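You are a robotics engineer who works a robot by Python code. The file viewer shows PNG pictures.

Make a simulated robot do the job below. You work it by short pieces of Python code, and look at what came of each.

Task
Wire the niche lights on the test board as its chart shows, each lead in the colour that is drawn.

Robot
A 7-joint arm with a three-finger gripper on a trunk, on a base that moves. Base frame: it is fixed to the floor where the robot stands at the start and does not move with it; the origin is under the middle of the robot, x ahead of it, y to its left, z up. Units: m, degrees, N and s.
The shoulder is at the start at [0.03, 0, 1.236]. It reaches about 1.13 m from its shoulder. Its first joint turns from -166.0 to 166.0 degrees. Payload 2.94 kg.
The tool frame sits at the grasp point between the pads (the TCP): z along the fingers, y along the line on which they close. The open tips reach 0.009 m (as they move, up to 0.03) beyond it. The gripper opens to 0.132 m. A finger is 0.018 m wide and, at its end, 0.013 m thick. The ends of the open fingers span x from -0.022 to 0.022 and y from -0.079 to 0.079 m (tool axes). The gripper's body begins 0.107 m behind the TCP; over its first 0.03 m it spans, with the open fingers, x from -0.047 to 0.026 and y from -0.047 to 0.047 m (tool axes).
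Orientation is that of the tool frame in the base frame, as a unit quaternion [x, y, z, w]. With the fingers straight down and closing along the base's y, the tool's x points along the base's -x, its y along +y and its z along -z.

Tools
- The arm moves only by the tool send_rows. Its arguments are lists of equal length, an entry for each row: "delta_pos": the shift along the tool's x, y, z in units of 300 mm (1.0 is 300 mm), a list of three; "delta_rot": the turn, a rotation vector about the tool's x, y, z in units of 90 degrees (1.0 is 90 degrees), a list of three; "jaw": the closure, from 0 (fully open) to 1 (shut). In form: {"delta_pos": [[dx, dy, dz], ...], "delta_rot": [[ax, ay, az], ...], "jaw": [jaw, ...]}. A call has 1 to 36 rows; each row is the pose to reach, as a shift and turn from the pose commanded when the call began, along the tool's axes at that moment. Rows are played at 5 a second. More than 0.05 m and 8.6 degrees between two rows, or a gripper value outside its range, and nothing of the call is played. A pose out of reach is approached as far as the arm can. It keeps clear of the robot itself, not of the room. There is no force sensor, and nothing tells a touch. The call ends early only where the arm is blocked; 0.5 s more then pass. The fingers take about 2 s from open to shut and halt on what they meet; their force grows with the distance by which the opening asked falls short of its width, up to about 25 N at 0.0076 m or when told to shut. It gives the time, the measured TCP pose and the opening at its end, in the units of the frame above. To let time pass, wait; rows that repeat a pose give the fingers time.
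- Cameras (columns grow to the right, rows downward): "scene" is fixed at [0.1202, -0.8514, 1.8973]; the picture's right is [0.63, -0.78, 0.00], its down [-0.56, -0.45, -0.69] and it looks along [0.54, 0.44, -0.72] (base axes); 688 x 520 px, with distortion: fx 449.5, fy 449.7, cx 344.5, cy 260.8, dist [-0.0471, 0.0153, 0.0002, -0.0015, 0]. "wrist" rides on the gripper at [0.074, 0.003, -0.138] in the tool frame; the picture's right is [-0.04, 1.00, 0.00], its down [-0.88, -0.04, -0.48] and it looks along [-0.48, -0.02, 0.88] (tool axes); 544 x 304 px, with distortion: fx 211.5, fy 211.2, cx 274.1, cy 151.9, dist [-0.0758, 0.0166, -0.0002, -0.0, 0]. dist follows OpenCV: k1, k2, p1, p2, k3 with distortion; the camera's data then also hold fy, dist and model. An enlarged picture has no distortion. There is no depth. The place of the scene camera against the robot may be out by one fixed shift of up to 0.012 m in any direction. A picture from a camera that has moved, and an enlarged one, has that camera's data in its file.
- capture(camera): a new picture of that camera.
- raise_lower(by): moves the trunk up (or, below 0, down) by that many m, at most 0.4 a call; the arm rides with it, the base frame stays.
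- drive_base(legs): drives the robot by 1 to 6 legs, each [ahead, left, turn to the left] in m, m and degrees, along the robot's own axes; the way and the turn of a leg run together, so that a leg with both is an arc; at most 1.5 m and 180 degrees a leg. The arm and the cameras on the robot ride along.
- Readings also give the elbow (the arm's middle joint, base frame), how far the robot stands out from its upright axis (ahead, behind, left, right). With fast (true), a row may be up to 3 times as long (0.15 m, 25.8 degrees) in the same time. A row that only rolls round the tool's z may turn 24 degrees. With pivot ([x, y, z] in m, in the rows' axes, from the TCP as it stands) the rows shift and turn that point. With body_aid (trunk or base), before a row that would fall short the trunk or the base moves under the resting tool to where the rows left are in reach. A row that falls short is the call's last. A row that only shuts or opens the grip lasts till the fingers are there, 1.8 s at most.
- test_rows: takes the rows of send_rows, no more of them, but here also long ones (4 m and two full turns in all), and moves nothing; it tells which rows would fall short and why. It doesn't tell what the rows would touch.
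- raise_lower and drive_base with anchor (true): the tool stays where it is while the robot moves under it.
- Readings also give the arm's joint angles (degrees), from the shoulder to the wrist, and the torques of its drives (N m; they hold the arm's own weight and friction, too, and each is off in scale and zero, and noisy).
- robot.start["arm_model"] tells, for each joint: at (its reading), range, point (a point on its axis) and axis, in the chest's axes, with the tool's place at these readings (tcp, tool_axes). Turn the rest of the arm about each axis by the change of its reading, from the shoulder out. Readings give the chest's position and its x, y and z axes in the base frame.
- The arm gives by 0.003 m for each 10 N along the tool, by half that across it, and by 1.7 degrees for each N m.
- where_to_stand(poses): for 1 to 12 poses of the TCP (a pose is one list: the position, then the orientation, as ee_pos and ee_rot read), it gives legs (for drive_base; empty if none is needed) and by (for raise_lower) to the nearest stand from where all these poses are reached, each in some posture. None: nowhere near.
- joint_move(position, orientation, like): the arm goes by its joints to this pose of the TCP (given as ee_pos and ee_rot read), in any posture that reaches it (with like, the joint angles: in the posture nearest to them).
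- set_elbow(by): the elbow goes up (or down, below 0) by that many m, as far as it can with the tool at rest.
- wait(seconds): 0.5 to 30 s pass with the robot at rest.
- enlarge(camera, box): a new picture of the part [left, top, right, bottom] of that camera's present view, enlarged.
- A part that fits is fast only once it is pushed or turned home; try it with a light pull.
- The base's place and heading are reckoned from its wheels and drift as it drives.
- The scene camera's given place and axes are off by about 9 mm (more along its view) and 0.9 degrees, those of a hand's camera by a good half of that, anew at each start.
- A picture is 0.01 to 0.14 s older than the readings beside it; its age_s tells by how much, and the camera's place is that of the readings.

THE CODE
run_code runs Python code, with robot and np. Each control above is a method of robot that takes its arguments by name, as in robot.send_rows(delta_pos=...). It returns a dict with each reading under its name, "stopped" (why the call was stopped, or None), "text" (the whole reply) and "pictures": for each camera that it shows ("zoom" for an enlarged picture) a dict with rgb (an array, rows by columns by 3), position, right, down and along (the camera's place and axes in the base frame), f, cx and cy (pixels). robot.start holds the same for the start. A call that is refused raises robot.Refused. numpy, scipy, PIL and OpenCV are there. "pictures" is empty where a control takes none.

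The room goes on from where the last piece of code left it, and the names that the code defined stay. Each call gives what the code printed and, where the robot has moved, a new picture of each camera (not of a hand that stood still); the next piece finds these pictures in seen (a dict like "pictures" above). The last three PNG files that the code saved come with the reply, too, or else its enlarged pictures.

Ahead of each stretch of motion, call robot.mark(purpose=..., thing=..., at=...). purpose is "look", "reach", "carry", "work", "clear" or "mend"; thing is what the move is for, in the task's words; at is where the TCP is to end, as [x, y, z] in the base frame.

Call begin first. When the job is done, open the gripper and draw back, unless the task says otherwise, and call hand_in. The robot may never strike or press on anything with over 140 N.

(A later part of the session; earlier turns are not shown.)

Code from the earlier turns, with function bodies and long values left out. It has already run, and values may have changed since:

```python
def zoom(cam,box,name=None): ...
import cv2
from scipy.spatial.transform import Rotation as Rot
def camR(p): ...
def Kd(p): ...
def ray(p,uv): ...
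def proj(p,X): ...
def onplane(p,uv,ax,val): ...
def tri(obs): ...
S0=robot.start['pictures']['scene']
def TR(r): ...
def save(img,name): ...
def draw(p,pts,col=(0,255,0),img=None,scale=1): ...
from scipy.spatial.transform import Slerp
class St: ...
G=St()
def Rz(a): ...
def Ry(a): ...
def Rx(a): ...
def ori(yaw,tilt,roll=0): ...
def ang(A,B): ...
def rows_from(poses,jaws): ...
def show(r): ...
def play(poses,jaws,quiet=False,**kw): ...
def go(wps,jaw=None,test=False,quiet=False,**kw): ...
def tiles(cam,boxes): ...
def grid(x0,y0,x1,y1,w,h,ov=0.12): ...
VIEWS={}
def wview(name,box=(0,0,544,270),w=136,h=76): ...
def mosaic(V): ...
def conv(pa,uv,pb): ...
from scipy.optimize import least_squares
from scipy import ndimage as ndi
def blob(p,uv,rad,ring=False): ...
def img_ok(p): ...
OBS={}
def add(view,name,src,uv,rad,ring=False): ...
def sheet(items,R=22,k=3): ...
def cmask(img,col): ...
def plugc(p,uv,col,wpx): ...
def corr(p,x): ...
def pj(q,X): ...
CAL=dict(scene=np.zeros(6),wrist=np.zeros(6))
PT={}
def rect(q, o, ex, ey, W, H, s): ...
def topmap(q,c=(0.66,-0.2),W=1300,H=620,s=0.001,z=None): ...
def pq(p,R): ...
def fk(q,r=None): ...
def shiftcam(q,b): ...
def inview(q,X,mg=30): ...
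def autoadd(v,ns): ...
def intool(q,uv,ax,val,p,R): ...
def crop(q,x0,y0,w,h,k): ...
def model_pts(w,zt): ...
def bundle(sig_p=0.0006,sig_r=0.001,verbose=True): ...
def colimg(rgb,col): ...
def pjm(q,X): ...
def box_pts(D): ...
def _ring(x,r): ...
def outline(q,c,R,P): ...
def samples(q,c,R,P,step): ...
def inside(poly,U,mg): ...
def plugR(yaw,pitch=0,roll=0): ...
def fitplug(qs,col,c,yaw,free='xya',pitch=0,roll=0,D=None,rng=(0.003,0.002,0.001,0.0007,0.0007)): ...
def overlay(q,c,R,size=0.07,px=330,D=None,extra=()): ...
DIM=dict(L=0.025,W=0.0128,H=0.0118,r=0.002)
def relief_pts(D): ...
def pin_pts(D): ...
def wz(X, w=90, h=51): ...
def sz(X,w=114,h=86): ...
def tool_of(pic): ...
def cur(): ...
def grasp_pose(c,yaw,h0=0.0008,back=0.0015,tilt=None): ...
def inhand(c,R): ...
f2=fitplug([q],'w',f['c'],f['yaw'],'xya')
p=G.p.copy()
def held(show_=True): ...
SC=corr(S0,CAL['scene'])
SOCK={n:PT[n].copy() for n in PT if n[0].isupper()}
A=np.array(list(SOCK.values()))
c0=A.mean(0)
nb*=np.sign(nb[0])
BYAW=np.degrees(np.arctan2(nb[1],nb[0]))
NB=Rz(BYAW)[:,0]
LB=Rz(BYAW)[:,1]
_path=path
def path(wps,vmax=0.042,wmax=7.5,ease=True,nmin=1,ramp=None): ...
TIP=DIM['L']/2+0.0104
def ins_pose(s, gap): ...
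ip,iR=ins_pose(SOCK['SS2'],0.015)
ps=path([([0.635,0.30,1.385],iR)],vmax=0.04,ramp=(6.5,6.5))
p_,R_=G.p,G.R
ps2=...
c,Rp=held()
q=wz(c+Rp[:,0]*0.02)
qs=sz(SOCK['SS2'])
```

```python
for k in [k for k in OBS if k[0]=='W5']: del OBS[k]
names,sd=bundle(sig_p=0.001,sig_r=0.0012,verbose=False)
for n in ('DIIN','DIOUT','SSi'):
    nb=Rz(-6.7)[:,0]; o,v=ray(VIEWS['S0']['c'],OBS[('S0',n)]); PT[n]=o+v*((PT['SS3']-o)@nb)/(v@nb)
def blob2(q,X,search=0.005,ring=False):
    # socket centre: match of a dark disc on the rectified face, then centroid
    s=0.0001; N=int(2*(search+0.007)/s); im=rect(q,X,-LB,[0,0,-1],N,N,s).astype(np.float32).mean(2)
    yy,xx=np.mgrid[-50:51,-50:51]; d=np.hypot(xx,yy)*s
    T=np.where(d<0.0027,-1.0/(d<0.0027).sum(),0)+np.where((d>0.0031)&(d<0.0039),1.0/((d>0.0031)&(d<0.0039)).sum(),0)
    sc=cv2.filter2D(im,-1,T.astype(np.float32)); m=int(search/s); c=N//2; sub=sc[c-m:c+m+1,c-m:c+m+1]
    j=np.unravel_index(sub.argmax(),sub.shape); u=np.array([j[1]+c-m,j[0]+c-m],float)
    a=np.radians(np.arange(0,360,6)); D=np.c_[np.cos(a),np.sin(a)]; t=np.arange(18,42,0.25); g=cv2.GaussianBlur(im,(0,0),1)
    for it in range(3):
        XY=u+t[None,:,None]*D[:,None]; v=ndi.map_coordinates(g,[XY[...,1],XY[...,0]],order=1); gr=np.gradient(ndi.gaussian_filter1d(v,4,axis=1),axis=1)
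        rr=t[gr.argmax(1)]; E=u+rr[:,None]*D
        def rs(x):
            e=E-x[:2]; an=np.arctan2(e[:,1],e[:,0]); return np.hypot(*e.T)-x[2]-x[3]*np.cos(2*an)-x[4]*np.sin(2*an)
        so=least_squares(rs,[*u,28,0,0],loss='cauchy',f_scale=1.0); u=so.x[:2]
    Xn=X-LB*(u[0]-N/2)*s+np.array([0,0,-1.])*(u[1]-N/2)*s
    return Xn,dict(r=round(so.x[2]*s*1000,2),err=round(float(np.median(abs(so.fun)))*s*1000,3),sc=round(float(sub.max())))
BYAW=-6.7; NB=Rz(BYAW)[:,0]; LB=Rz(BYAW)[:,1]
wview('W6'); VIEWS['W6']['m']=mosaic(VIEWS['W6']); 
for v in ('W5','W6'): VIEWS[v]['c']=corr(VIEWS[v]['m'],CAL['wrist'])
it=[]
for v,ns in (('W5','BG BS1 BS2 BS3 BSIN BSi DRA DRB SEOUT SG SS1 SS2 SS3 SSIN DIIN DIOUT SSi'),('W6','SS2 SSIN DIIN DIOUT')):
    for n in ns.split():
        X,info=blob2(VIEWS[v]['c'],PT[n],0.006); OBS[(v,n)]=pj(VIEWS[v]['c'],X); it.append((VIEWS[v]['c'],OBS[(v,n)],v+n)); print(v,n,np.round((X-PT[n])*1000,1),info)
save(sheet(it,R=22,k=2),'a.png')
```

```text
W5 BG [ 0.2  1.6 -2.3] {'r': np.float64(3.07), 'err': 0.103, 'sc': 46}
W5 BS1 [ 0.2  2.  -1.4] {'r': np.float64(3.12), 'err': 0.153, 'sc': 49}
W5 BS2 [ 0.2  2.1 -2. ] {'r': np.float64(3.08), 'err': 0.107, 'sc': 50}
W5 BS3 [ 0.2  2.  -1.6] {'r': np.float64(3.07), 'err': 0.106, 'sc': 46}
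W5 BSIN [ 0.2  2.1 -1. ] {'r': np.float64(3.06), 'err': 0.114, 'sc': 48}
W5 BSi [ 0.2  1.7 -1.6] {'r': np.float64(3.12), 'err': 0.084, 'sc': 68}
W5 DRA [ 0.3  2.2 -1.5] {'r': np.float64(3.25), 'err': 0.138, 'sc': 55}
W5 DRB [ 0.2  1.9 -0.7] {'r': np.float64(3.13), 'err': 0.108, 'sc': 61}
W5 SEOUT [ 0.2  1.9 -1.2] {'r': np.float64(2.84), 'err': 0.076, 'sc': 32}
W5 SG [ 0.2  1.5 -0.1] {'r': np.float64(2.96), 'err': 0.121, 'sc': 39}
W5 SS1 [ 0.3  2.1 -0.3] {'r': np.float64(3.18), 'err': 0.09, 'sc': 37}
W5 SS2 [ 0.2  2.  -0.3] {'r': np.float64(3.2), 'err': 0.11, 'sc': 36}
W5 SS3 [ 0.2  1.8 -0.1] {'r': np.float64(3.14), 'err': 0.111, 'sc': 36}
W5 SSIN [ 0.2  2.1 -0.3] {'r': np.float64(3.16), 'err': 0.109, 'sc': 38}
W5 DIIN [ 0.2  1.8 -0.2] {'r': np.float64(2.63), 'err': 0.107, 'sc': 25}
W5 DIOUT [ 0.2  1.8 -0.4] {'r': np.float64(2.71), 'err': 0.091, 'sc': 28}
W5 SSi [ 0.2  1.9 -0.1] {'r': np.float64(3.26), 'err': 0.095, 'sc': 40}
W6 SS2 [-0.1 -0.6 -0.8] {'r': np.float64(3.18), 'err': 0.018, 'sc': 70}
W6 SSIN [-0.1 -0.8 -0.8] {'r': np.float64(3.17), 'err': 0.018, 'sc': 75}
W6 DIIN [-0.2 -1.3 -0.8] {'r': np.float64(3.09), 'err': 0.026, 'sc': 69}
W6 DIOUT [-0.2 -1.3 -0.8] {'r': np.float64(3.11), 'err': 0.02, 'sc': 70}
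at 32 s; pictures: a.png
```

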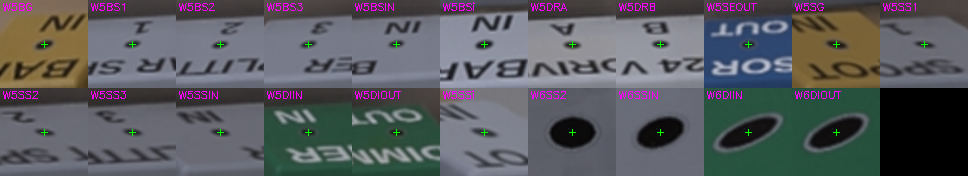

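```python
names,sd=bundle(sig_p=0.001,sig_r=0.0012)
SOCK={n:PT[n].copy() for n in PT if n[0].isupper()}
A=np.array(list(SOCK.values())); c0=A.mean(0); nb=np.linalg.svd(A-c0)[2][2]; nb*=np.sign(nb[0]); BYAW=np.degrees(np.arctan2(nb[1],nb[0])); print('normal',nb,BYAW)
NB=Rz(BYAW)[:,0]; LB=Rz(BYAW)[:,1]
print({n:(round((X-c0)@nb*1000,1),round((X-c0)@LB*1000,1),round(X[2]*1000,1)) for n,X in SOCK.items()})
ZP=np.mean([PT[n][2] for n in PT if n[0] in 'rwy']); print('ZP',ZP,[round(PT[n][2],4) for n in PT if n[0] in 'rwy'])
c,Rp=held(); q=wz(c+Rp[:,0]*0.006); qs=sz(SOCK['SS2'])
def eul(R): y,p,r=Rot.from_matrix(R).as_euler('ZYX',degrees=True); return y,-p,r
y,pi,ro=eul(Rp)
for D in (DIM,dict(DIM,W=0.013,H=0.012)):
  for fr in ('xya','xyza','xyzap'):
    f=fitplug([q],'w',c,y,fr,pitch=pi,roll=ro,D=D,rng=(0.001,0.0007,0.0005)); print(fr,inhand(f['c'],f['R'])[0],round(f['yaw']-y,2),round(f['pitch']-pi,2),round(f['err'],3))
save(np.hstack([overlay(q,c,Rp,px=500,size=0.07,extra=[SOCK['SS2']]),overlay(qs,c+0,Rp,px=700,size=0.1,extra=[SOCK['SS2']])[100:600,200:]]),'a.png')
```

```text
cost 18.04743489238668 406
scene [-0.0019  0.027   0.0122] [-0.9487 -0.6645 -1.2161] [0.0025 0.0022 0.0019]
wrist [ 0.0026  0.0007 -0.0081] [-0.2453 -0.3975  0.5633] [0.0003 0.0005 0.0008] [0.1036 0.097  0.073 ]
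base [-0.0005 -0.0016  0.0006] zt [0.0299 0.0088] [0.0009 0.0009]
pads [-0.6  0.7 -0.7 -0.6  0.3  0.3  0.7 -1.   0.3  0.2  0.   0.1  0.1 -0.6  0.1  0.9  0.3 -1.  -0.8  1.1  0.2 -0.1 -0.1 -0.4  0.3 -0.2]
W0 [-0.      0.0006  0.0004] [-0.0183 -0.0042  0.0912]
W1 [-0.     0.    -0.001] [ 0.0024  0.0369 -0.0579]
W2 [-0.     -0.0001  0.0005] [ 0.0031 -0.0255  0.0402]
W3 [ 0.0003 -0.0005 -0.    ] [-0.0007  0.0438 -0.0789]
W4 [ 0.0007  0.0002 -0.    ] [0.006  0.0014 0.0549]
W5 [-0.0007  0.0004 -0.0004] [-0.0116 -0.0618 -0.0486]
W6 [0.     0.0001 0.0001] [-0.0012  0.0026 -0.0052]
bad []
normal [ 0.9933 -0.1158  0.0003] -6.652138937795907
{'BG': (np.float64(0.0), np.float64(-474.6), np.float64(1013.6)), 'BK': (np.float64(0.1), np.float64(-379.8), np.float64(1013.8)), 'BS1': (np.float64(0.0), np.float64(-349.8), np.float64(903.9)), 'BS2': (np.float64(0.0), np.float64(-394.7), np.float64(903.9)), 'BS3': (np.float64(0.0), np.float64(-439.6), np.float64(903.9)), 'BSIN': (np.float64(0.1), np.float64(-299.8), np.float64(903.9)), 'BSi': (np.float64(-0.1), np.float64(-284.9), np.float64(1013.8)), 'DRA': (np.float64(-0.2), np.float64(34.8), np.float64(904.1)), 'DRB': (np.float64(0.1), np.float64(-35.1), np.float64(904.0)), 'SEIN': (np.float64(0.0), np.float64(-143.0), np.float64(903.9)), 'SEOUT': (np.float64(0.0), np.float64(-187.0), np.float64(903.9)), 'SG': (np.float64(-0.2), np.float64(284.6), np.float64(1014.0)), 'SK': (np.float64(-0.3), np.float64(379.5), np.float64(1014.1)), 'SS1': (np.float64(-0.1), np.float64(439.7), np.float64(904.1)), 'SS2': (np.float64(0.1), np.float64(394.8), np.float64(904.0)), 'SS3': (np.float64(0.1), np.float64(349.9), np.float64(903.9)), 'SSIN': (np.float64(0.0), np.float64(299.7), np.float64(904.0)), 'DIIN': (np.float64(-0.1), np.float64(142.8), np.float64(904.1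)), 'DIOUT': (np.float64(-0.1), np.float64(186.7), np.float64(904.1)), 'SSi': (np.float64(0.5), np.float64(475.8), np.float64(1013.2))}
ZP 0.8555126143759718 [np.float64(0.8556), np.float64(0.8555), np.float64(0.8555), np.float64(0.8555), np.float64(0.8555), np.float64(0.8557), np.float64(0.8554), np.float64(0.8554), np.float64(0.8554), np.float64(0.8555), np.float64(0.8554), np.float64(0.8557), np.float64(0.8555), np.float64(0.8556), np.float64(0.8555)]
xya [-0.011  -0.0001  0.0307] -0.2 0.0 0.094
xyza [-0.0105 -0.0001  0.0298] -0.25 0.0 0.117
xyzap [-0.0103 -0.0001  0.0293] -0.29 -3.08 0.117
xya [-0.011  -0.0001  0.0308] -0.18 0.0 0.114
xyza [-0.0118 -0.0002  0.0324] -0.12 0.0 0.113
xyzap [-0.0116 -0.0002  0.032 ] -0.16 -1.12 0.11
at 32 s; pictures: a.png
```

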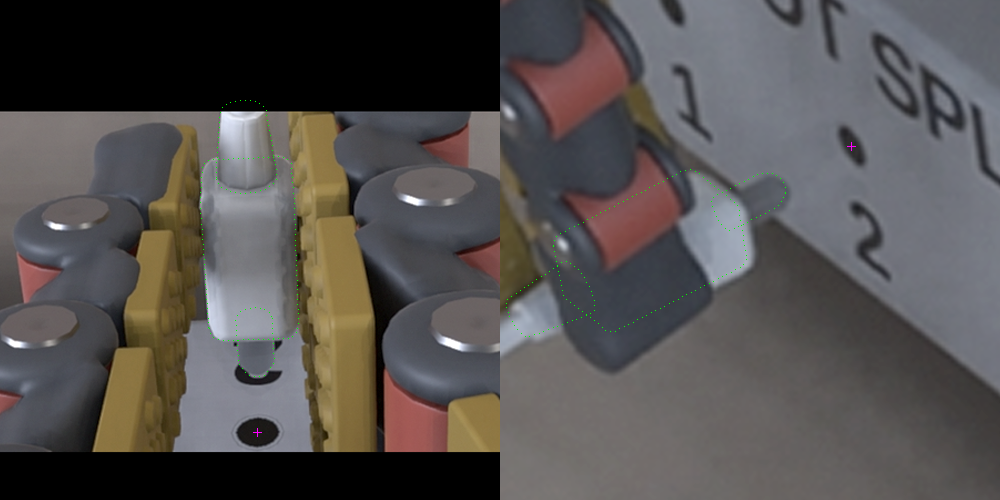

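```python
for n in SOCK:
    l=(SOCK[n]-c0)@LB; l=0.4744 if n=='SSi' else l
    SOCK[n]=np.r_[(c0+LB*l)[:2],1.0139 if SOCK[n][2]>0.95 else 0.904]
USED=set()
def locate(main=None,maxd=0.33,verbose=False):
    # correction of the hand camera's place from the free sockets in view; returns corrected tool pose
    p,R=cur(); cam=corr(G.wp,CAL['wrist']); ob=[]
    for n,X in SOCK.items():
        if n in USED: continue
        if (X-cam['position'])@cam['along']<0.05 or np.linalg.norm(X-cam['position'])>maxd: continue
        u=proj(cam,X)[0]
        if not(8<u[0]<536 and 6<u[1]<262): continue
        q=wz(X)
        try: Y,info=blob2(q,X,0.004)
        except Exception as e: continue
        ok=info['err']<0.07 and abs(info['r']-3.13)<0.22 and info['sc']>(12 if n in('BK','SK') else 25)
        if verbose: print(n,ok,np.round((Y-X)*1000,1),info)
        if ok: ob.append((n,X,(Y-q['position'])/np.linalg.norm(Y-q['position'])))
    o=cam['position']
    def res(x):
        Rr=Rot.from_rotvec(x[3:]).as_matrix()
        return np.r_[np.ravel([np.cross(X-(o+x[:3]),Rr@v)/(0.00005 if n==main else 0.00012) for n,X,v in ob]),x[:3]/0.0009,x[3:]/0.0012]
    s=least_squares(res,np.zeros(6),x_scale=0.001,loss='soft_l1',f_scale=2); Rr=Rot.from_rotvec(s.x[3:]).as_matrix()
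    G.fix=(o,s.x[:3],Rr); G.nloc=[n for n,_,_ in ob]
    return o+s.x[:3]+Rr@(p-o),Rr@R
def fixcam(q):
    o,t,Rr=G.fix; q=dict(q); q['position']=o+t+Rr@(q['position']-o)
    for k in ('right','down','along'): q[k]=Rr@q[k]
    return q
BZ=np.array([NB,LB,[0,0,1]])
def refit_hand(rng=(0.0015,0.001,0.0007,0.0005)):
    c,Rp=held(); q=wz(c+Rp[:,0]*0.002); y,pi,ro=eul(Rp)
    f=fitplug([q],G.col,c,y,'xya',pitch=pi,roll=ro,rng=rng); hc,hR=inhand(f['c'],f['R'])
    return hc,hR,f,q
def status(n,pic=True):
    p,R=locate(n); hc,hR,f,q=refit_hand(); c=p+R@hc; Rp=R@hR; tip=c+Rp[:,0]*TIP
    e=BZ@(tip-SOCK[n]); y,pi,ro=eul(Rp)
    print(n,'tip in,left,up mm',np.round(e*1000,2),'yaw %.1f pitch %.1f'%(y-BYAW,pi),'slip',np.round((hc-G.hc)*1000,2),'fit %.2f'%f['err'],G.nloc,'cmd-act',np.round(BZ@(G.p-p)*1000,1))
    if pic:
        qs=sz(SOCK[n]); q=fixcam(wz(c+Rp[:,0]*0.008))
        save(np.hstack([overlay(q,c,Rp,px=560,size=0.08,extra=[SOCK[n]])[130:490,100:460],overlay(qs,c,Rp,px=560,size=0.1,extra=[SOCK[n]])[100:460,60:]]),'a.png')
    return e,p,R,hc,hR
e,p,R,hc,hR=status('SS2',False); G.hc,G.hR=hc,hR
ip,iR=ins_pose(SOCK['SS2'],0.002)
r=go([(G.p+ip-p,iR)],vmax=0.006,ease=False)
e,p,R,hc,hR=status('SS2')
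```

```text
SS2 tip in,left,up mm [-11.75   0.32  -0.71] yaw -0.3 pitch 0.2 slip [-0.02  0.    0.  ] fit 0.11 ['SS2', 'SSIN', 'DIOUT'] cmd-act [-1.5  1.5 -0.4]
t 32.8 pos [0.8396, 0.1806, 0.932] w 0.0128 q [-26.2, 51.8, 17.8, 56.7, -7.8, 44.8, 37.2] stop None
SS2 tip in,left,up mm [-1.59 -0.33  0.84] yaw -0.3 pitch 0.1 slip [ 0.01  0.01 -0.  ] fit 0.11 ['SS2', 'SSIN', 'DIOUT'] cmd-act [-1.9  1.6 -1.2]
at 33 s; pictures: scene, wrist, a.png
```

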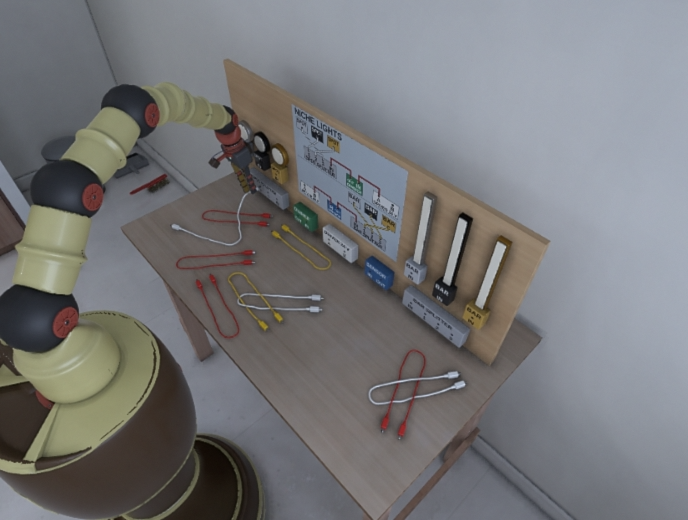

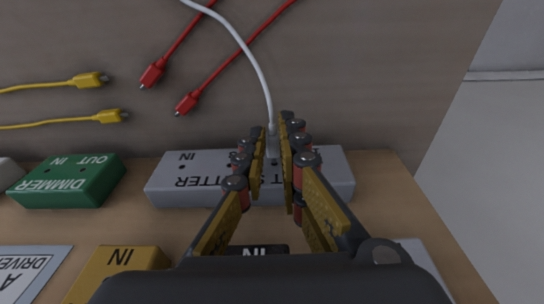

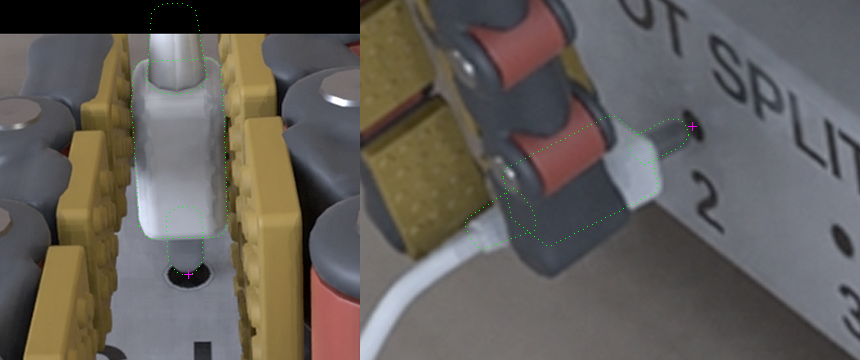

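```python
robot.mark(purpose='work',thing='press white plug into SPOT SPLITTER 2',at=ins_pose(SOCK['SS2'],-0.0104)[0].tolist())
def push(e,over=0.0012):
    lat=-(LB*e[1]+np.array([0,0,e[2]])); d=0.0104+over-e[0]; p0_=G.p.copy()
    s=np.array([min(0.0012,max(-e[0]-0.0005,0))]+list(np.linspace(max(-e[0],0)+0.002,d,5))+[d])
    return play([(p0_+lat+NB*x,G.R) for x in s],[G.jaw]*len(s))
print(G.last['joint torques'])
r=push(e); print(r['joint torques']); USED.add('SS2')
e,p,R,hc,hR=status('SS2')
```

```text
[3.93, -38.54, -26.67, -14.41, -0.43, -0.25, 0.1]
t 34.5 pos [0.8491, 0.1787, 0.9314] w 0.0128 q [-25.7, 54.3, 16.3, 54.0, -7.1, 46.9, 36.1] stop None
[7.54, -40.58, -28.27, -16.79, -1.32, -2.23, 0.09]
SS2 tip in,left,up mm [ 9.97 -0.35 -0.1 ] yaw -0.8 pitch -0.2 slip [-0.15 -0.03  0.03] fit 0.08 ['SS1', 'SS3', 'SSIN', 'DIIN', 'DIOUT'] cmd-act [-0.3  1.6 -1.3]
at 34 s; pictures: scene, wrist, a.png
```

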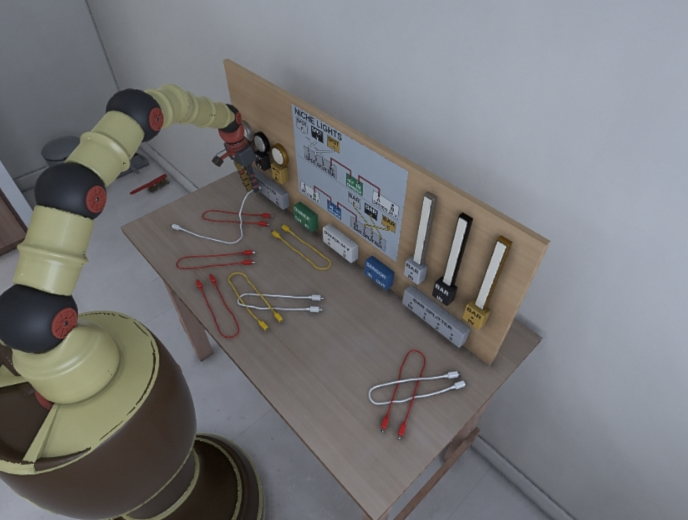

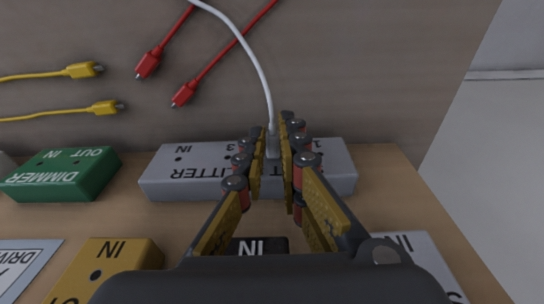

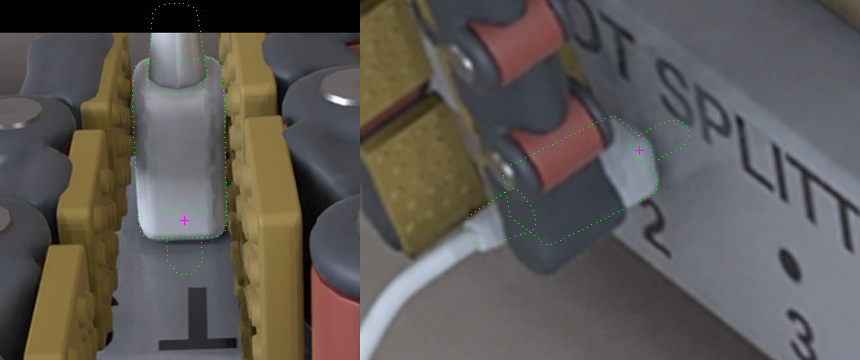

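```python
def nudge(d,n=2):
    p0_=G.p.copy(); r=play([(p0_+NB*d*(i+1)/n,G.R) for i in range(n)],[G.jaw]*n,quiet=True); print('nudge',d,'torques',r['joint torques'],'w',r['gripper_width']); return r
nudge(0.0012); e,p,R,hc,hR=status('SS2',False)
robot.mark(purpose='work',thing='light pull on the white plug',at=G.p.tolist())
nudge(-0.0038); e,p,R,hc,hR=status('SS2')
```

```text
nudge 0.0012 torques [7.36, -40.08, -29.24, -17.72, -1.18, -2.43, 0.0] w 0.0128
SS2 tip in,left,up mm [ 9.77 -0.18  0.15] yaw -0.8 pitch -0.3 slip [-0.13 -0.03  0.02] fit 0.08 ['SS1', 'SS3', 'SSIN', 'DIIN', 'DIOUT'] cmd-act [ 1.1  1.4 -1.6]
nudge -0.0038 torques [4.61, -39.75, -27.93, -16.16, -0.68, -1.46, 0.05] w 0.0128
SS2 tip in,left,up mm [ 9.82 -0.17  0.17] yaw -0.8 pitch -0.1 slip [-0.17 -0.04  0.03] fit 0.08 ['SS1', 'SS3', 'SSIN', 'DIIN', 'DIOUT'] cmd-act [-2.6  1.4 -1.5]
at 35 s; pictures: scene, wrist, a.png
```

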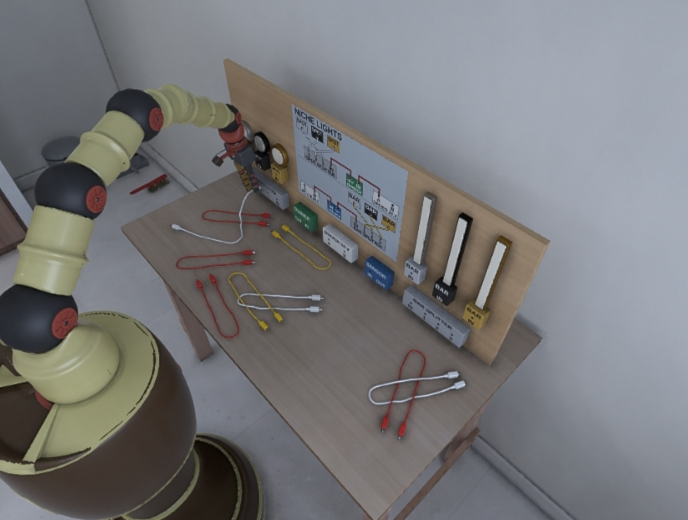

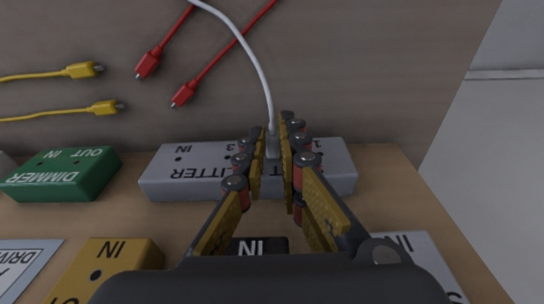

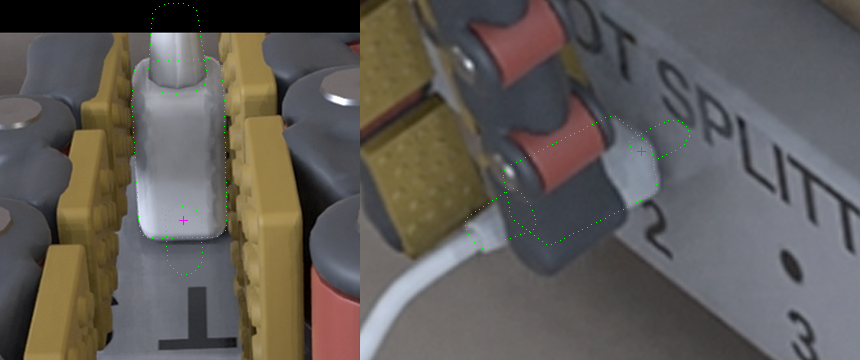

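```python
nudge(-0.0015); e,p,R,hc,hR=status('SS2',False)
q=fixcam(wz(SOCK['SS2'],60,34)); save(crop(q,120,40,300,220,3),'a.png')
```

```text
nudge -0.0015 torques [2.24, -39.05, -26.22, -13.51, -0.12, 0.24, 0.09] w 0.0128
SS2 tip in,left,up mm [ 9.84 -0.23  0.12] yaw -0.6 pitch 0.3 slip [-0.16 -0.03  0.03] fit 0.09 ['SS1', 'SS3', 'SSIN', 'DIIN', 'DIOUT'] cmd-act [-4.   1.6 -1.2]
at 36 s; pictures: scene, wrist, a.png
```

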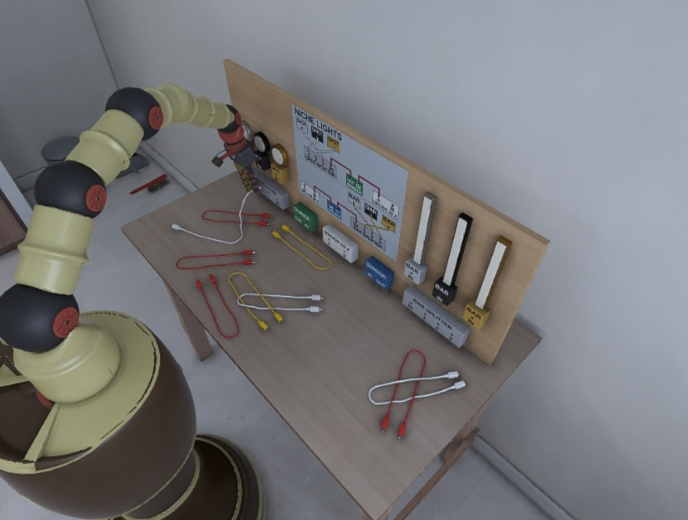

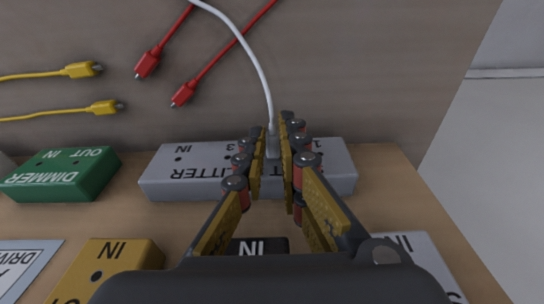

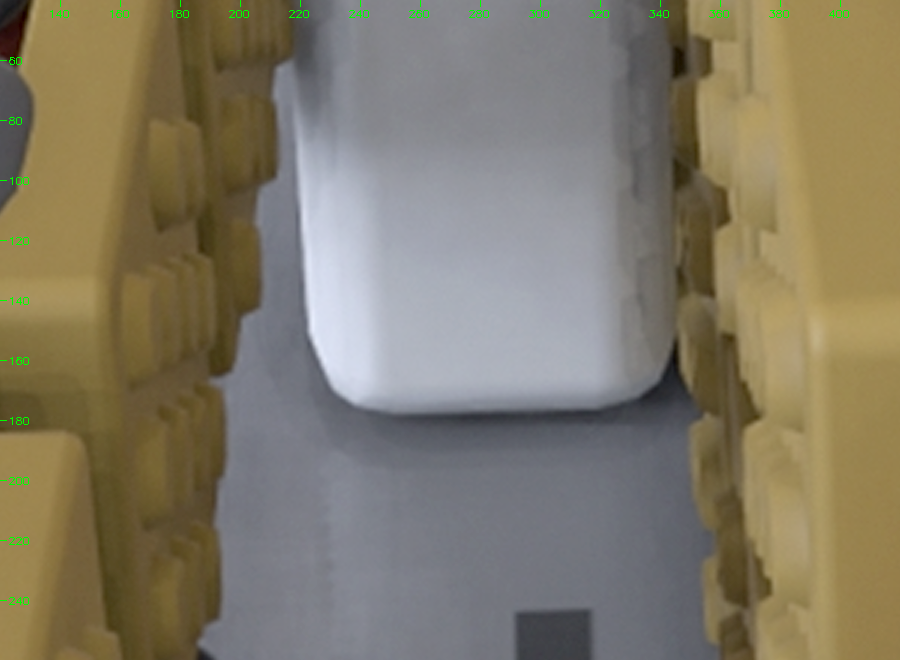

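```python
nudge(-0.0013); e,p,R,hc,hR=status('SS2',False)
robot.mark(purpose='work',thing='press white plug home in SPOT SPLITTER 2',at=G.p.tolist())
nudge(0.0105,4); e,p,R,hc,hR=status('SS2')
```

```text
nudge -0.0013 torques [0.51, -38.75, -25.17, -11.81, 0.35, 1.39, 0.07] w 0.0128
SS2 tip in,left,up mm [ 9.78 -0.17  0.14] yaw -0.7 pitch 0.4 slip [-0.17 -0.03  0.03] fit 0.08 ['SS1', 'SS3', 'SSIN', 'DIIN', 'DIOUT'] cmd-act [-5.1  1.5 -1.1]
nudge 0.0105 torques [10.73, -41.23, -30.84, -19.68, -2.03, -3.85, 0.07] w 0.0128
SS2 tip in,left,up mm [ 9.85 -0.2   0.14] yaw -0.5 pitch -0.6 slip [-0.1  -0.02  0.02] fit 0.09 ['SS1', 'SS3', 'SSIN', 'DIIN', 'DIOUT'] cmd-act [ 4.7  1.6 -1.8]
at 38 s; pictures: scene, wrist, a.png
```

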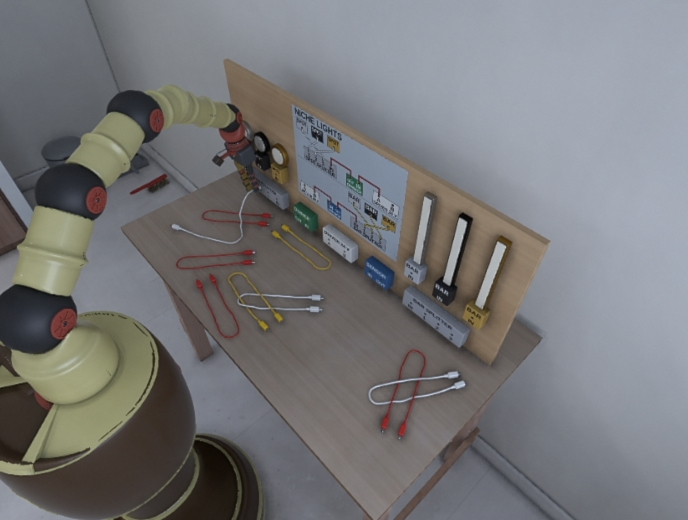

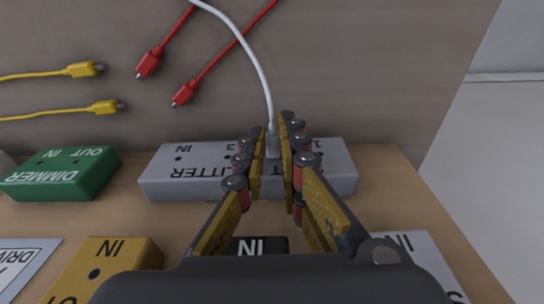

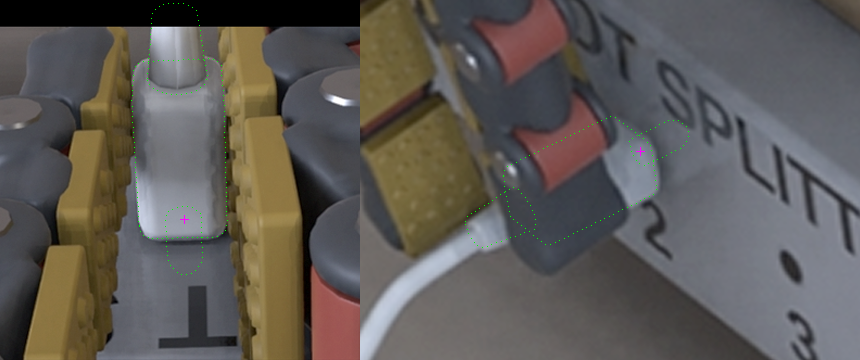

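```python
HOME=0.00985
def release(back):
    robot.mark(purpose='clear',thing='plug',at=(G.p+NB*back-G.R[:,2]*0.04).tolist())
    p0_=G.p+NB*back
    play([(p0_,G.R),(p0_,G.R)],[G.jaw,0.82],quiet=True)
def away(): return [(G.p-G.R[:,2]*0.028-NB*0.003,G.R),(G.p+np.array([0,0,0.06])-NB*0.035,G.R)]
def find(col,c,yaw,cam='scene',rng=(0.005,0.003,0.002,0.001,0.0007)):
    c=np.r_[c[:2],ZP]; q=sz(c) if cam=='scene' else wz(c,110,62)
    f=fitplug([q],col,c,yaw,'xya',rng=rng); f['q']=q; print(cam,col,f['c'],'yaw %.1f err %.2f'%(f['yaw'],f['err'])); return f
def hover(f,col,thing,via=(),h=0.028,jaw=0.78,**kw):
    gp,gR=grasp_pose(f['c'],f['yaw']); G.col=col
    robot.mark(purpose='reach',thing=thing,at=gp.tolist())
    go(list(via)+[(gp+[0,0,h+0.035],gR),(gp+[0,0,h],gR)],jaw=jaw,**kw)
    g=find(col,f['c'],f['yaw'],'wrist'); G.f=g
    g2=fitplug([g['q']],col,g['c'],g['yaw'],'xyzao',rng=(0.001,0.0007,0.0005)); print(' free z %.4f roll %.1f err %.2f'%(g2['c'][2],g2['roll'],g2['err']))
    gp,gR=grasp_pose(g['c'],g['yaw']); ex=[gp+gR@np.array(v) for w in (0.029,0.055) for v in model_pts(w,0.03).values()]
    q=wz(g['c'],150,84); save(overlay(q,g['c'],g['R'],px=600,size=0.11,extra=ex)[90:510],'a.png')
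    return g
f=find('y',PT['y1b'],87)
release(-0.007)
g=hover(f,'y','yellow lead',via=away())
```

```text
scene y [ 0.7803 -0.0004  0.8555] yaw 85.9 err 0.16
t 43.0 pos [0.7805, -0.0165, 0.912] w 0.0293 q [-7.6, 40.3, 25.2, 72.7, 15.1, 40.4, -89.7] stop None
wrist y [0.7782 0.0005 0.8555] yaw 86.1 err 0.10
 free z 0.8558 roll -0.0 err 0.08
at 43 s; pictures: scene, wrist, a.png
```

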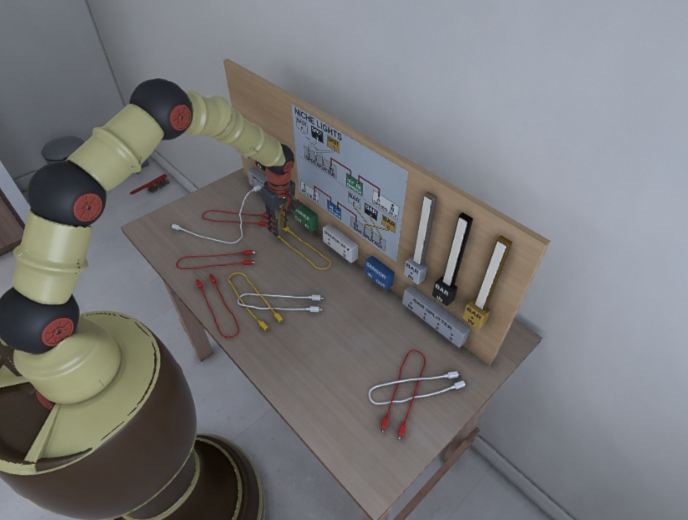

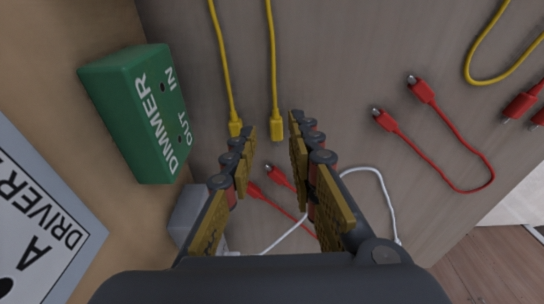

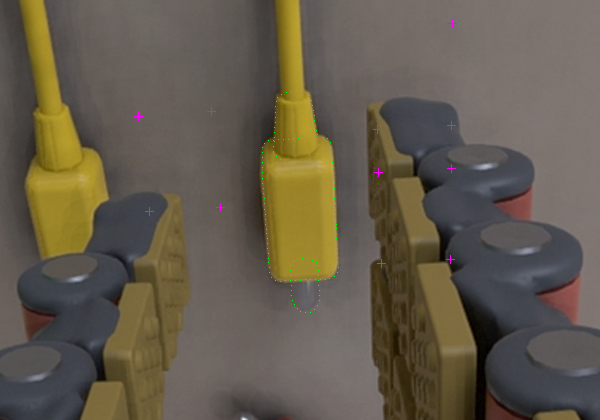

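```python
def grab(g=None,h0=0.0008):
    g=G.f if g is None else g
    gp,gR=grasp_pose(g['c'],g['yaw'],h0=h0); p,_=cur(); tgt=G.p+(gp-p)
    zs=fitplug([g['q']],G.col,g['c'],g['yaw'],'xyza',rng=(0.001,0.0007,0.0005))['c'][2]
    p0_=G.p.copy(); d=tgt-p0_; sl=Slerp([0,1],Rot.from_matrix([G.R,gR]))
    ps=[(p0_+np.r_[d[:2]*a,d[2]*b],sl(a).as_matrix()) for a,b in ((0.6,0.25),(1,0.58),(1,0.85),(1,1),(1,1),(1,1))]
    r=play(ps,[G.jaw]*5+[0.965])
    p,R=cur(); c=g['c']+(p-gp)*[1,1,0]; q=wz(c)
    f=fitplug([q],G.col,c,g['yaw'],'xya',rng=(0.002,0.001,0.0007,0.0005)); f2=fitplug([q],G.col,f['c'],f['yaw'],'xyza',rng=(0.001,0.0007,0.0005))
    dz=[ZP-p[2],f2['c'][2]-p[2],ZP-gp[2],zs-gp[2]]; print('plug below TCP mm',np.round(np.array(dz)*1000,1))
    z=p[2]+np.median(dz); o=q['position']; c=o+(f['c']-o)*(z-o[2])/(f['c'][2]-o[2])
    G.hc,G.hR=inhand(c,f['R']); print('in hand',np.round(G.hc*1000,1),'dyaw %.1f err %.2f'%(f['yaw']-g['yaw'],f['err']),'w',r['gripper_width'])
    save(overlay(q,c,f['R'],px=450,size=0.07)[60:400],'a.png'); return r
r=grab()
```

```text
t 45.4 pos [0.7758, -0.0159, 0.8829] w 0.0132 q [-7.7, 42.2, 26.3, 72.1, 15.8, 38.2, -90.5] stop None
plug below TCP mm [-28.8 -28.7 -28.3 -28. ]
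in hand [-11.7  -0.1  31. ] dyaw -1.3 err 0.08 w 0.0132
at 45 s; pictures: scene, wrist, a.png
```

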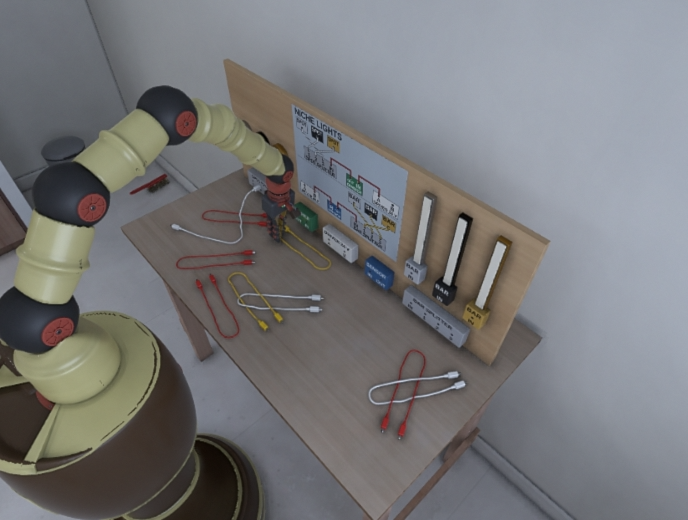

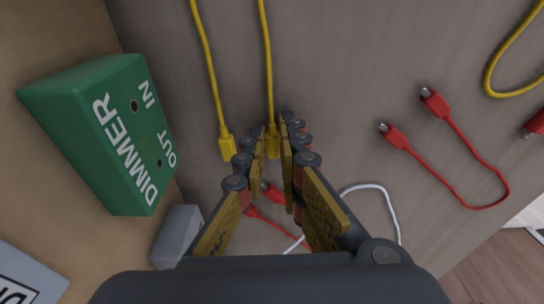

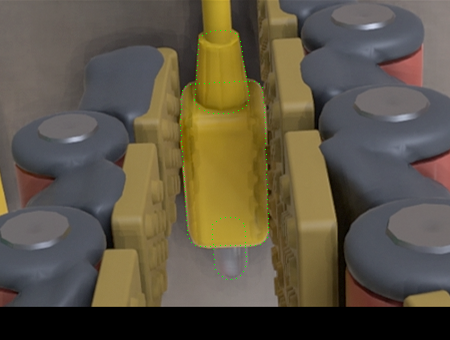

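```python
def chain(*segs):
    p_,R_=G.p,G.R; out=[]
    for wps,kw in segs:
        ps=path(wps,**kw); out+=ps; G.p,G.R=ps[-1]
    G.p,G.R=p_,R_; return out
def run(ps,jaw=None):
    # split long ways where the hand is slowest
    j=G.jaw if jaw is None else jaw
    while len(ps)>36:
        v=[np.linalg.norm(ps[i][0]-ps[i-1][0])/0.04+ang(ps[i][1],ps[i-1][1])/8 for i in range(14,36)]; k=14+int(np.argmin(v))+1
        r=play(ps[:k],[j]*k,quiet=True); ps=ps[k:]
        if r['stopped']: return r
    return play(ps,[j]*len(ps))
def pre(n,gap=0.008):
    ip,iR=ins_pose(SOCK[n],gap); return [(ip-NB*0.025+[0,0,0.008],iR),(ip,iR)]
def carry_mark(n,thing): robot.mark(purpose='carry',thing=thing,at=ins_pose(SOCK[n],-HOME)[0].tolist())
n='BS1'; carry_mark(n,'yellow lead to BAR SPLITTER 1'); iR=ins_pose(SOCK[n],0)[1]
ps=chain(([(G.p+[-0.003,0,0.05],G.R),([0.77,-0.03,1.22],ori(15,10)),([0.78,-0.04,1.39],iR)],dict(vmax=0.04,ramp=(2,5))),
         ([([0.555,-0.40,1.385],iR)],dict(vmax=0.04,ramp=(6.5,6.5))),
         ([([0.555,-0.405,1.33],iR),([0.56,-0.48,1.19],iR),([0.67,-0.545,1.0],iR)]+pre(n),dict(vmax=0.032,ramp=(2,4))))
r=run(ps)
e,p,R,hc,hR=status(n)
```

```text
t 59.5 pos [0.7478, -0.5589, 0.9334] w 0.0132 q [34.1, 44.1, 22.9, 65.3, 7.8, 38.6, -34.2] stop None
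BS1 tip in,left,up mm [-6.04  0.15  2.37] yaw 0.1 pitch 0.3 slip [-0.02 -0.03  0.  ] fit 0.08 ['BS1', 'BS3', 'SEIN', 'SEOUT'] cmd-act [-1.8 -0.2 -2.1]
at 60 s; pictures: scene, wrist, a.png
```

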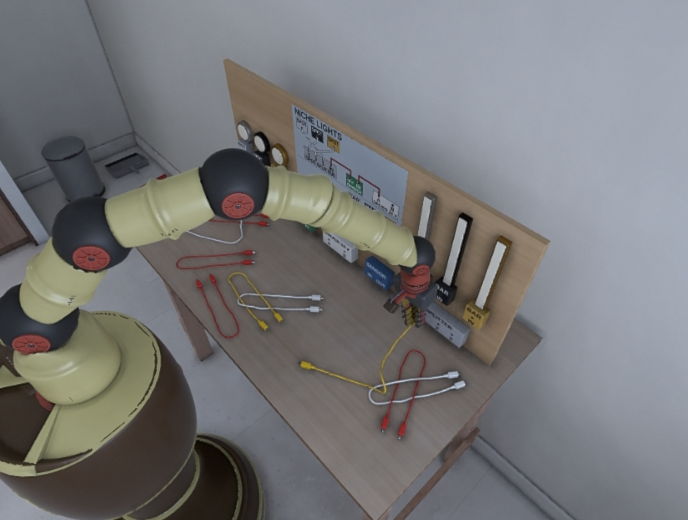

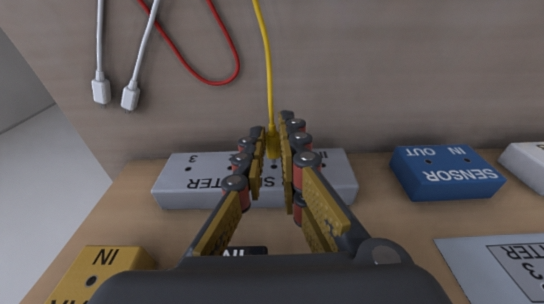

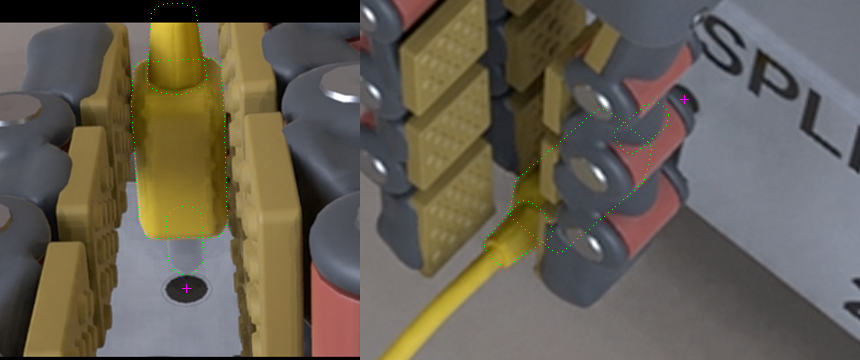

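```python
def tq(r): return r['joint torques'][4:6]
def insert(n,thing,e=None):
    robot.mark(purpose='work',thing='press '+thing,at=ins_pose(SOCK[n],-HOME)[0].tolist())
    if e is None: e=status(n,False)[0]
    for it in range(2):
        if np.hypot(e[1],e[2])<0.0009: break
        d=-(LB*e[1]+np.array([0,0,e[2]]))+NB*max(-0.0025-e[0],0)
        play([(G.p+d*0.6,G.R),(G.p+d,G.R)],[G.jaw]*2,quiet=True); e=status(n,False)[0]
    t0=tq(G.last); lat=-(LB*e[1]+np.array([0,0,e[2]])); d=HOME+0.0035-e[0]; p0_=G.p.copy()
    s=list(np.arange(min(0.002,max(-e[0]-0.001,0.0005)),d-0.001,0.0025))+[d]
    r=play([(p0_+lat+NB*x,G.R) for x in s],[G.jaw]*len(s),quiet=True); USED.add(n); t1=tq(r)
    e1=status(n,False)[0]
    if e1[0]<HOME-0.0012 or r['stopped']:
        status(n); print('NOT HOME',t0,t1); return False
    robot.mark(purpose='work',thing='light pull on '+thing,at=G.p.tolist())
    p0_=G.p.copy(); r=play([(p0_-NB*0.0068*a,G.R) for a in (0.4,0.8,1)],[G.jaw]*3,quiet=True); t2=tq(r)
    e2=status(n)[0]; ok=e2[0]>e1[0]-0.0005
    print('torques free/push/pull',t0,t1,t2,'HOLDS' if ok else 'CAME BACK'); return ok
ok=insert('BS1','yellow plug into BAR SPLITTER 1',e)
```

```text
BS1 tip in,left,up mm [-2.86 -0.69 -0.33] yaw 0.1 pitch 0.3 slip [-0.02 -0.03  0.  ] fit 0.08 ['BS1', 'BS3', 'BSIN', 'SEIN', 'SEOUT'] cmd-act [-1.4  0.5 -1.8]
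BS1 tip in,left,up mm [10.32 -0.1  -0.24] yaw 0.1 pitch -0.0 slip [-0.07 -0.03  0.01] fit 0.08 ['BS2', 'BS3', 'BSIN', 'SEIN', 'SEOUT'] cmd-act [ 1.5  0.7 -1.8]
BS1 tip in,left,up mm [10.3  -0.13 -0.22] yaw 0.0 pitch 0.7 slip [-0.07 -0.03  0.01] fit 0.08 ['BS2', 'BS3', 'BSIN', 'SEIN', 'SEOUT'] cmd-act [-4.9  0.6 -1.3]
torques free/push/pull [0.0, -0.37] [0.3, -2.63] [-0.83, 0.93] HOLDS
at 63 s; pictures: scene, wrist, a.png
```

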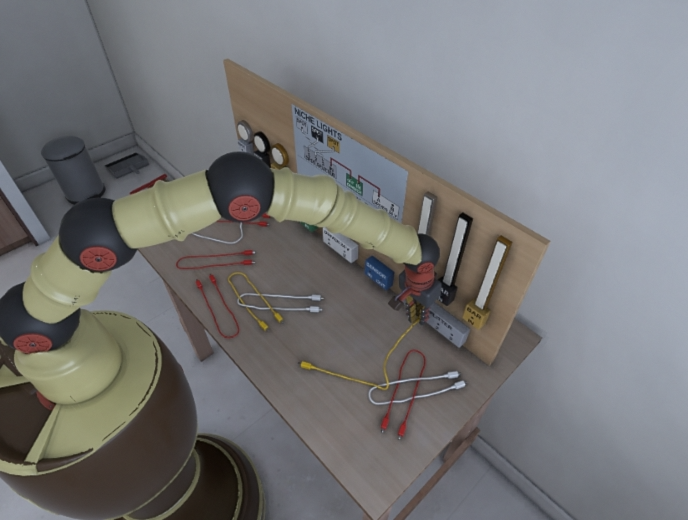

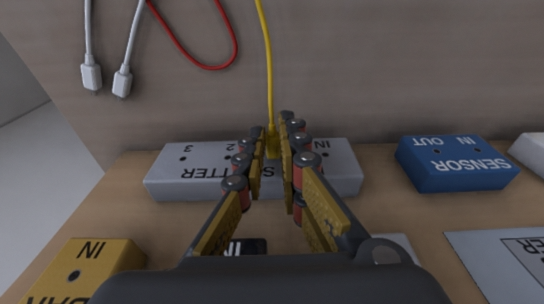

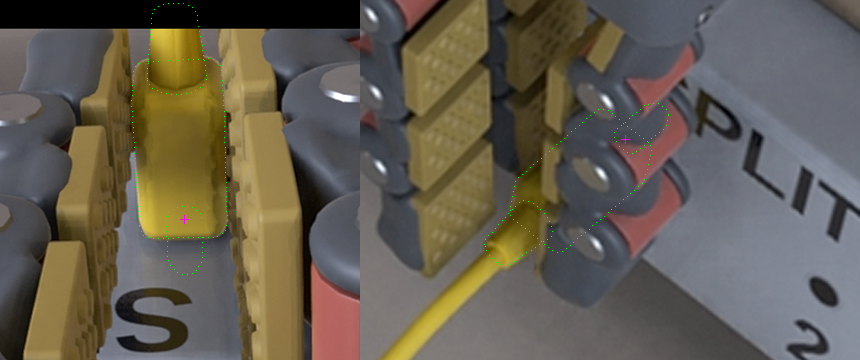

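```python
HOME=0.0100
f=find('r',PT['r4a'],-161)
release(0.003)
g=hover(f,'r','red lead',via=away()+[([0.63,-0.60,0.99],ori(-70,10))])
```

```text
scene r [ 0.5046 -0.653   0.8555] yaw -159.2 err 0.09
t 70.1 pos [0.5182, -0.65, 0.9121] w 0.0295 q [46.4, 36.7, 30.6, 72.3, -13.2, 44.4, 122.8] stop None
wrist r [ 0.5027 -0.6537  0.8555] yaw -159.4 err 0.12
 free z 0.8564 roll -0.6 err 0.09
at 70 s; pictures: scene, wrist, a.png
```

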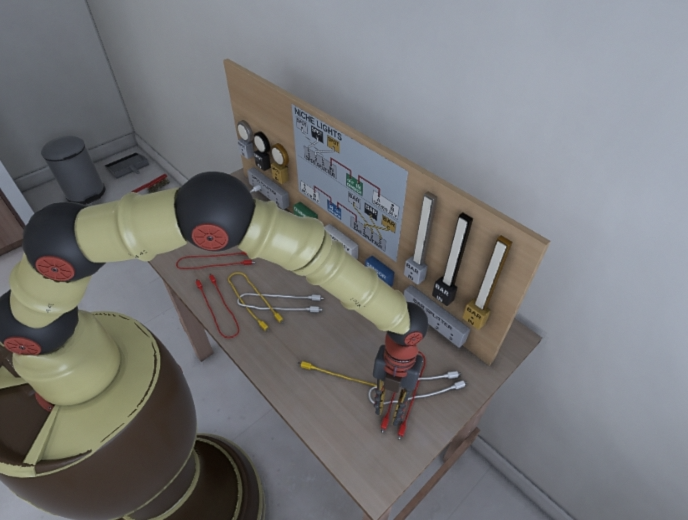

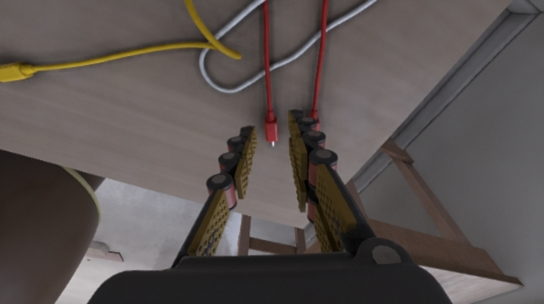

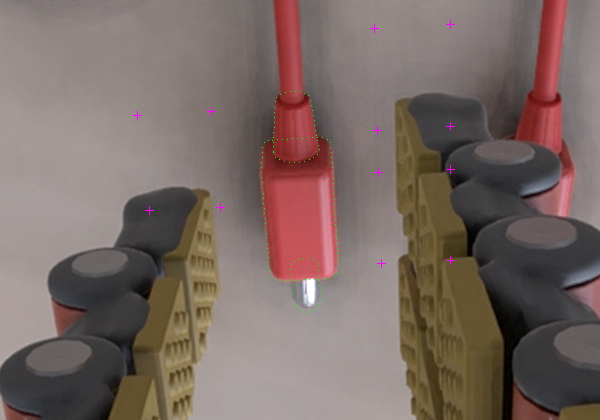

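```python
def grab(g=None,h0=0.0008,side=0.0):
    g=G.f if g is None else g
    gp,gR=grasp_pose(g['c'],g['yaw'],h0=h0); gp=gp+gR[:,1]*side; p,_=cur(); tgt=G.p+(gp-p)
    zs=fitplug([g['q']],G.col,g['c'],g['yaw'],'xyza',rng=(0.001,0.0007,0.0005))['c'][2]
    p0_=G.p.copy(); d=tgt-p0_; sl=Slerp([0,1],Rot.from_matrix([G.R,gR]))
    ps=[(p0_+np.r_[d[:2]*a,d[2]*b],sl(a).as_matrix()) for a,b in ((0.6,0.25),(1,0.58),(1,0.85),(1,1),(1,1),(1,1))]
    r=play(ps,[G.jaw]*5+[0.965])
    p,R=cur(); c=g['c']+(p-gp)*[1,1,0]; q=wz(c)
    f=fitplug([q],G.col,c,g['yaw'],'xya',rng=(0.004,0.003,0.002,0.001,0.0007,0.0005)); f2=fitplug([q],G.col,f['c'],f['yaw'],'xyza',rng=(0.001,0.0007,0.0005))
    dz=[ZP-p[2],f2['c'][2]-p[2],ZP-gp[2],zs-gp[2]]; print('plug below TCP mm',np.round(np.array(dz)*1000,1))
    z=p[2]+np.median(dz); o=q['position']; c=o+(f['c']-o)*(z-o[2])/(f['c'][2]-o[2])
    G.hc,G.hR=inhand(c,f['R']); print('in hand',np.round(G.hc*1000,1),'dyaw %.1f err %.2f'%(f['yaw']-g['yaw'],f['err']),'w',r['gripper_width'])
    save(overlay(q,c,f['R'],px=450,size=0.07)[60:400],'a.png')
    return 0.0118<r['gripper_width']<0.0142 and f['err']<0.2 and abs(f['yaw']-g['yaw'])<4
ok=grab(side=-0.002)
if ok:
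    n='BSIN'; carry_mark(n,'red lead to BAR SPLITTER IN')
    r=run(chain(([(G.p+[0.005,0,0.05],G.R),([0.56,-0.66,1.2],ori(-150,10)),([0.57,-0.66,1.39],ori(-140,10))],dict(vmax=0.035,ramp=(2,4)))))
```

```text
t 72.3 pos [0.5168, -0.6467, 0.8843] w 0.0133 q [46.3, 38.9, 31.4, 71.4, -13.6, 42.7, 123.5] stop None
plug below TCP mm [-29.2 -29.4 -28.3 -27.2]
in hand [-11.9  -0.1  31.3] dyaw -0.9 err 0.07 w 0.0133
t 76.4 pos [0.569, -0.662, 1.3912] w 0.0133 q [43.9, 29.8, 5.3, 51.4, -9.8, 94.0, 95.5] stop None
at 77 s; pictures: scene, wrist, a.png
```

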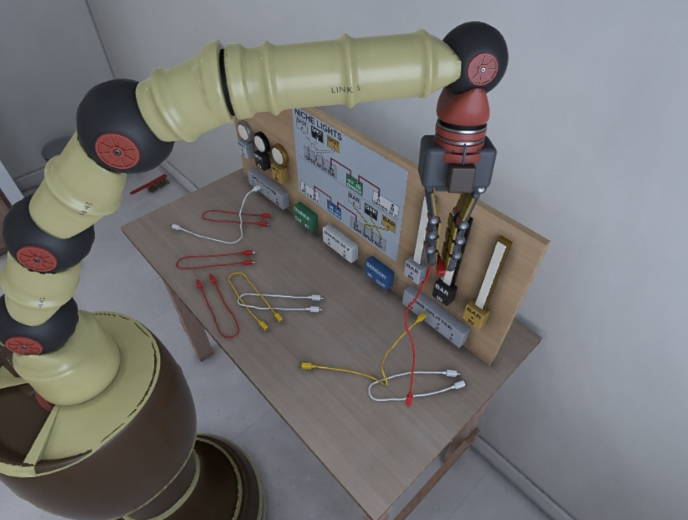

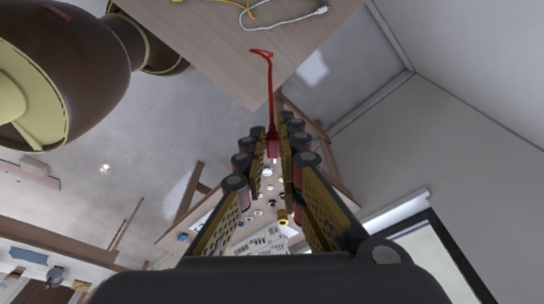

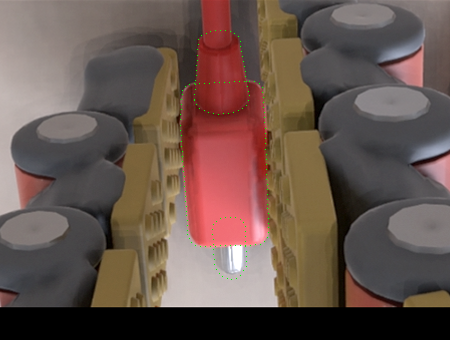

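```python
wview('X1',box=(0,60,400,304),w=110,h=62); m=mosaic(VIEWS['X1']); VIEWS['X1']['m']=m; print(m['rgb'].shape)
im=m['rgb'][::-1,::-1]; im=np.clip((im/255.)**0.8*255,0,255).astype(np.uint8)
save(np.ascontiguousarray(im[:760,:1150]),'a.png'); save(np.ascontiguousarray(im[:760,1000:]),'b.png')
```

```text
(1217, 1980, 3)
at 81 s; pictures: a.png, b.png
```

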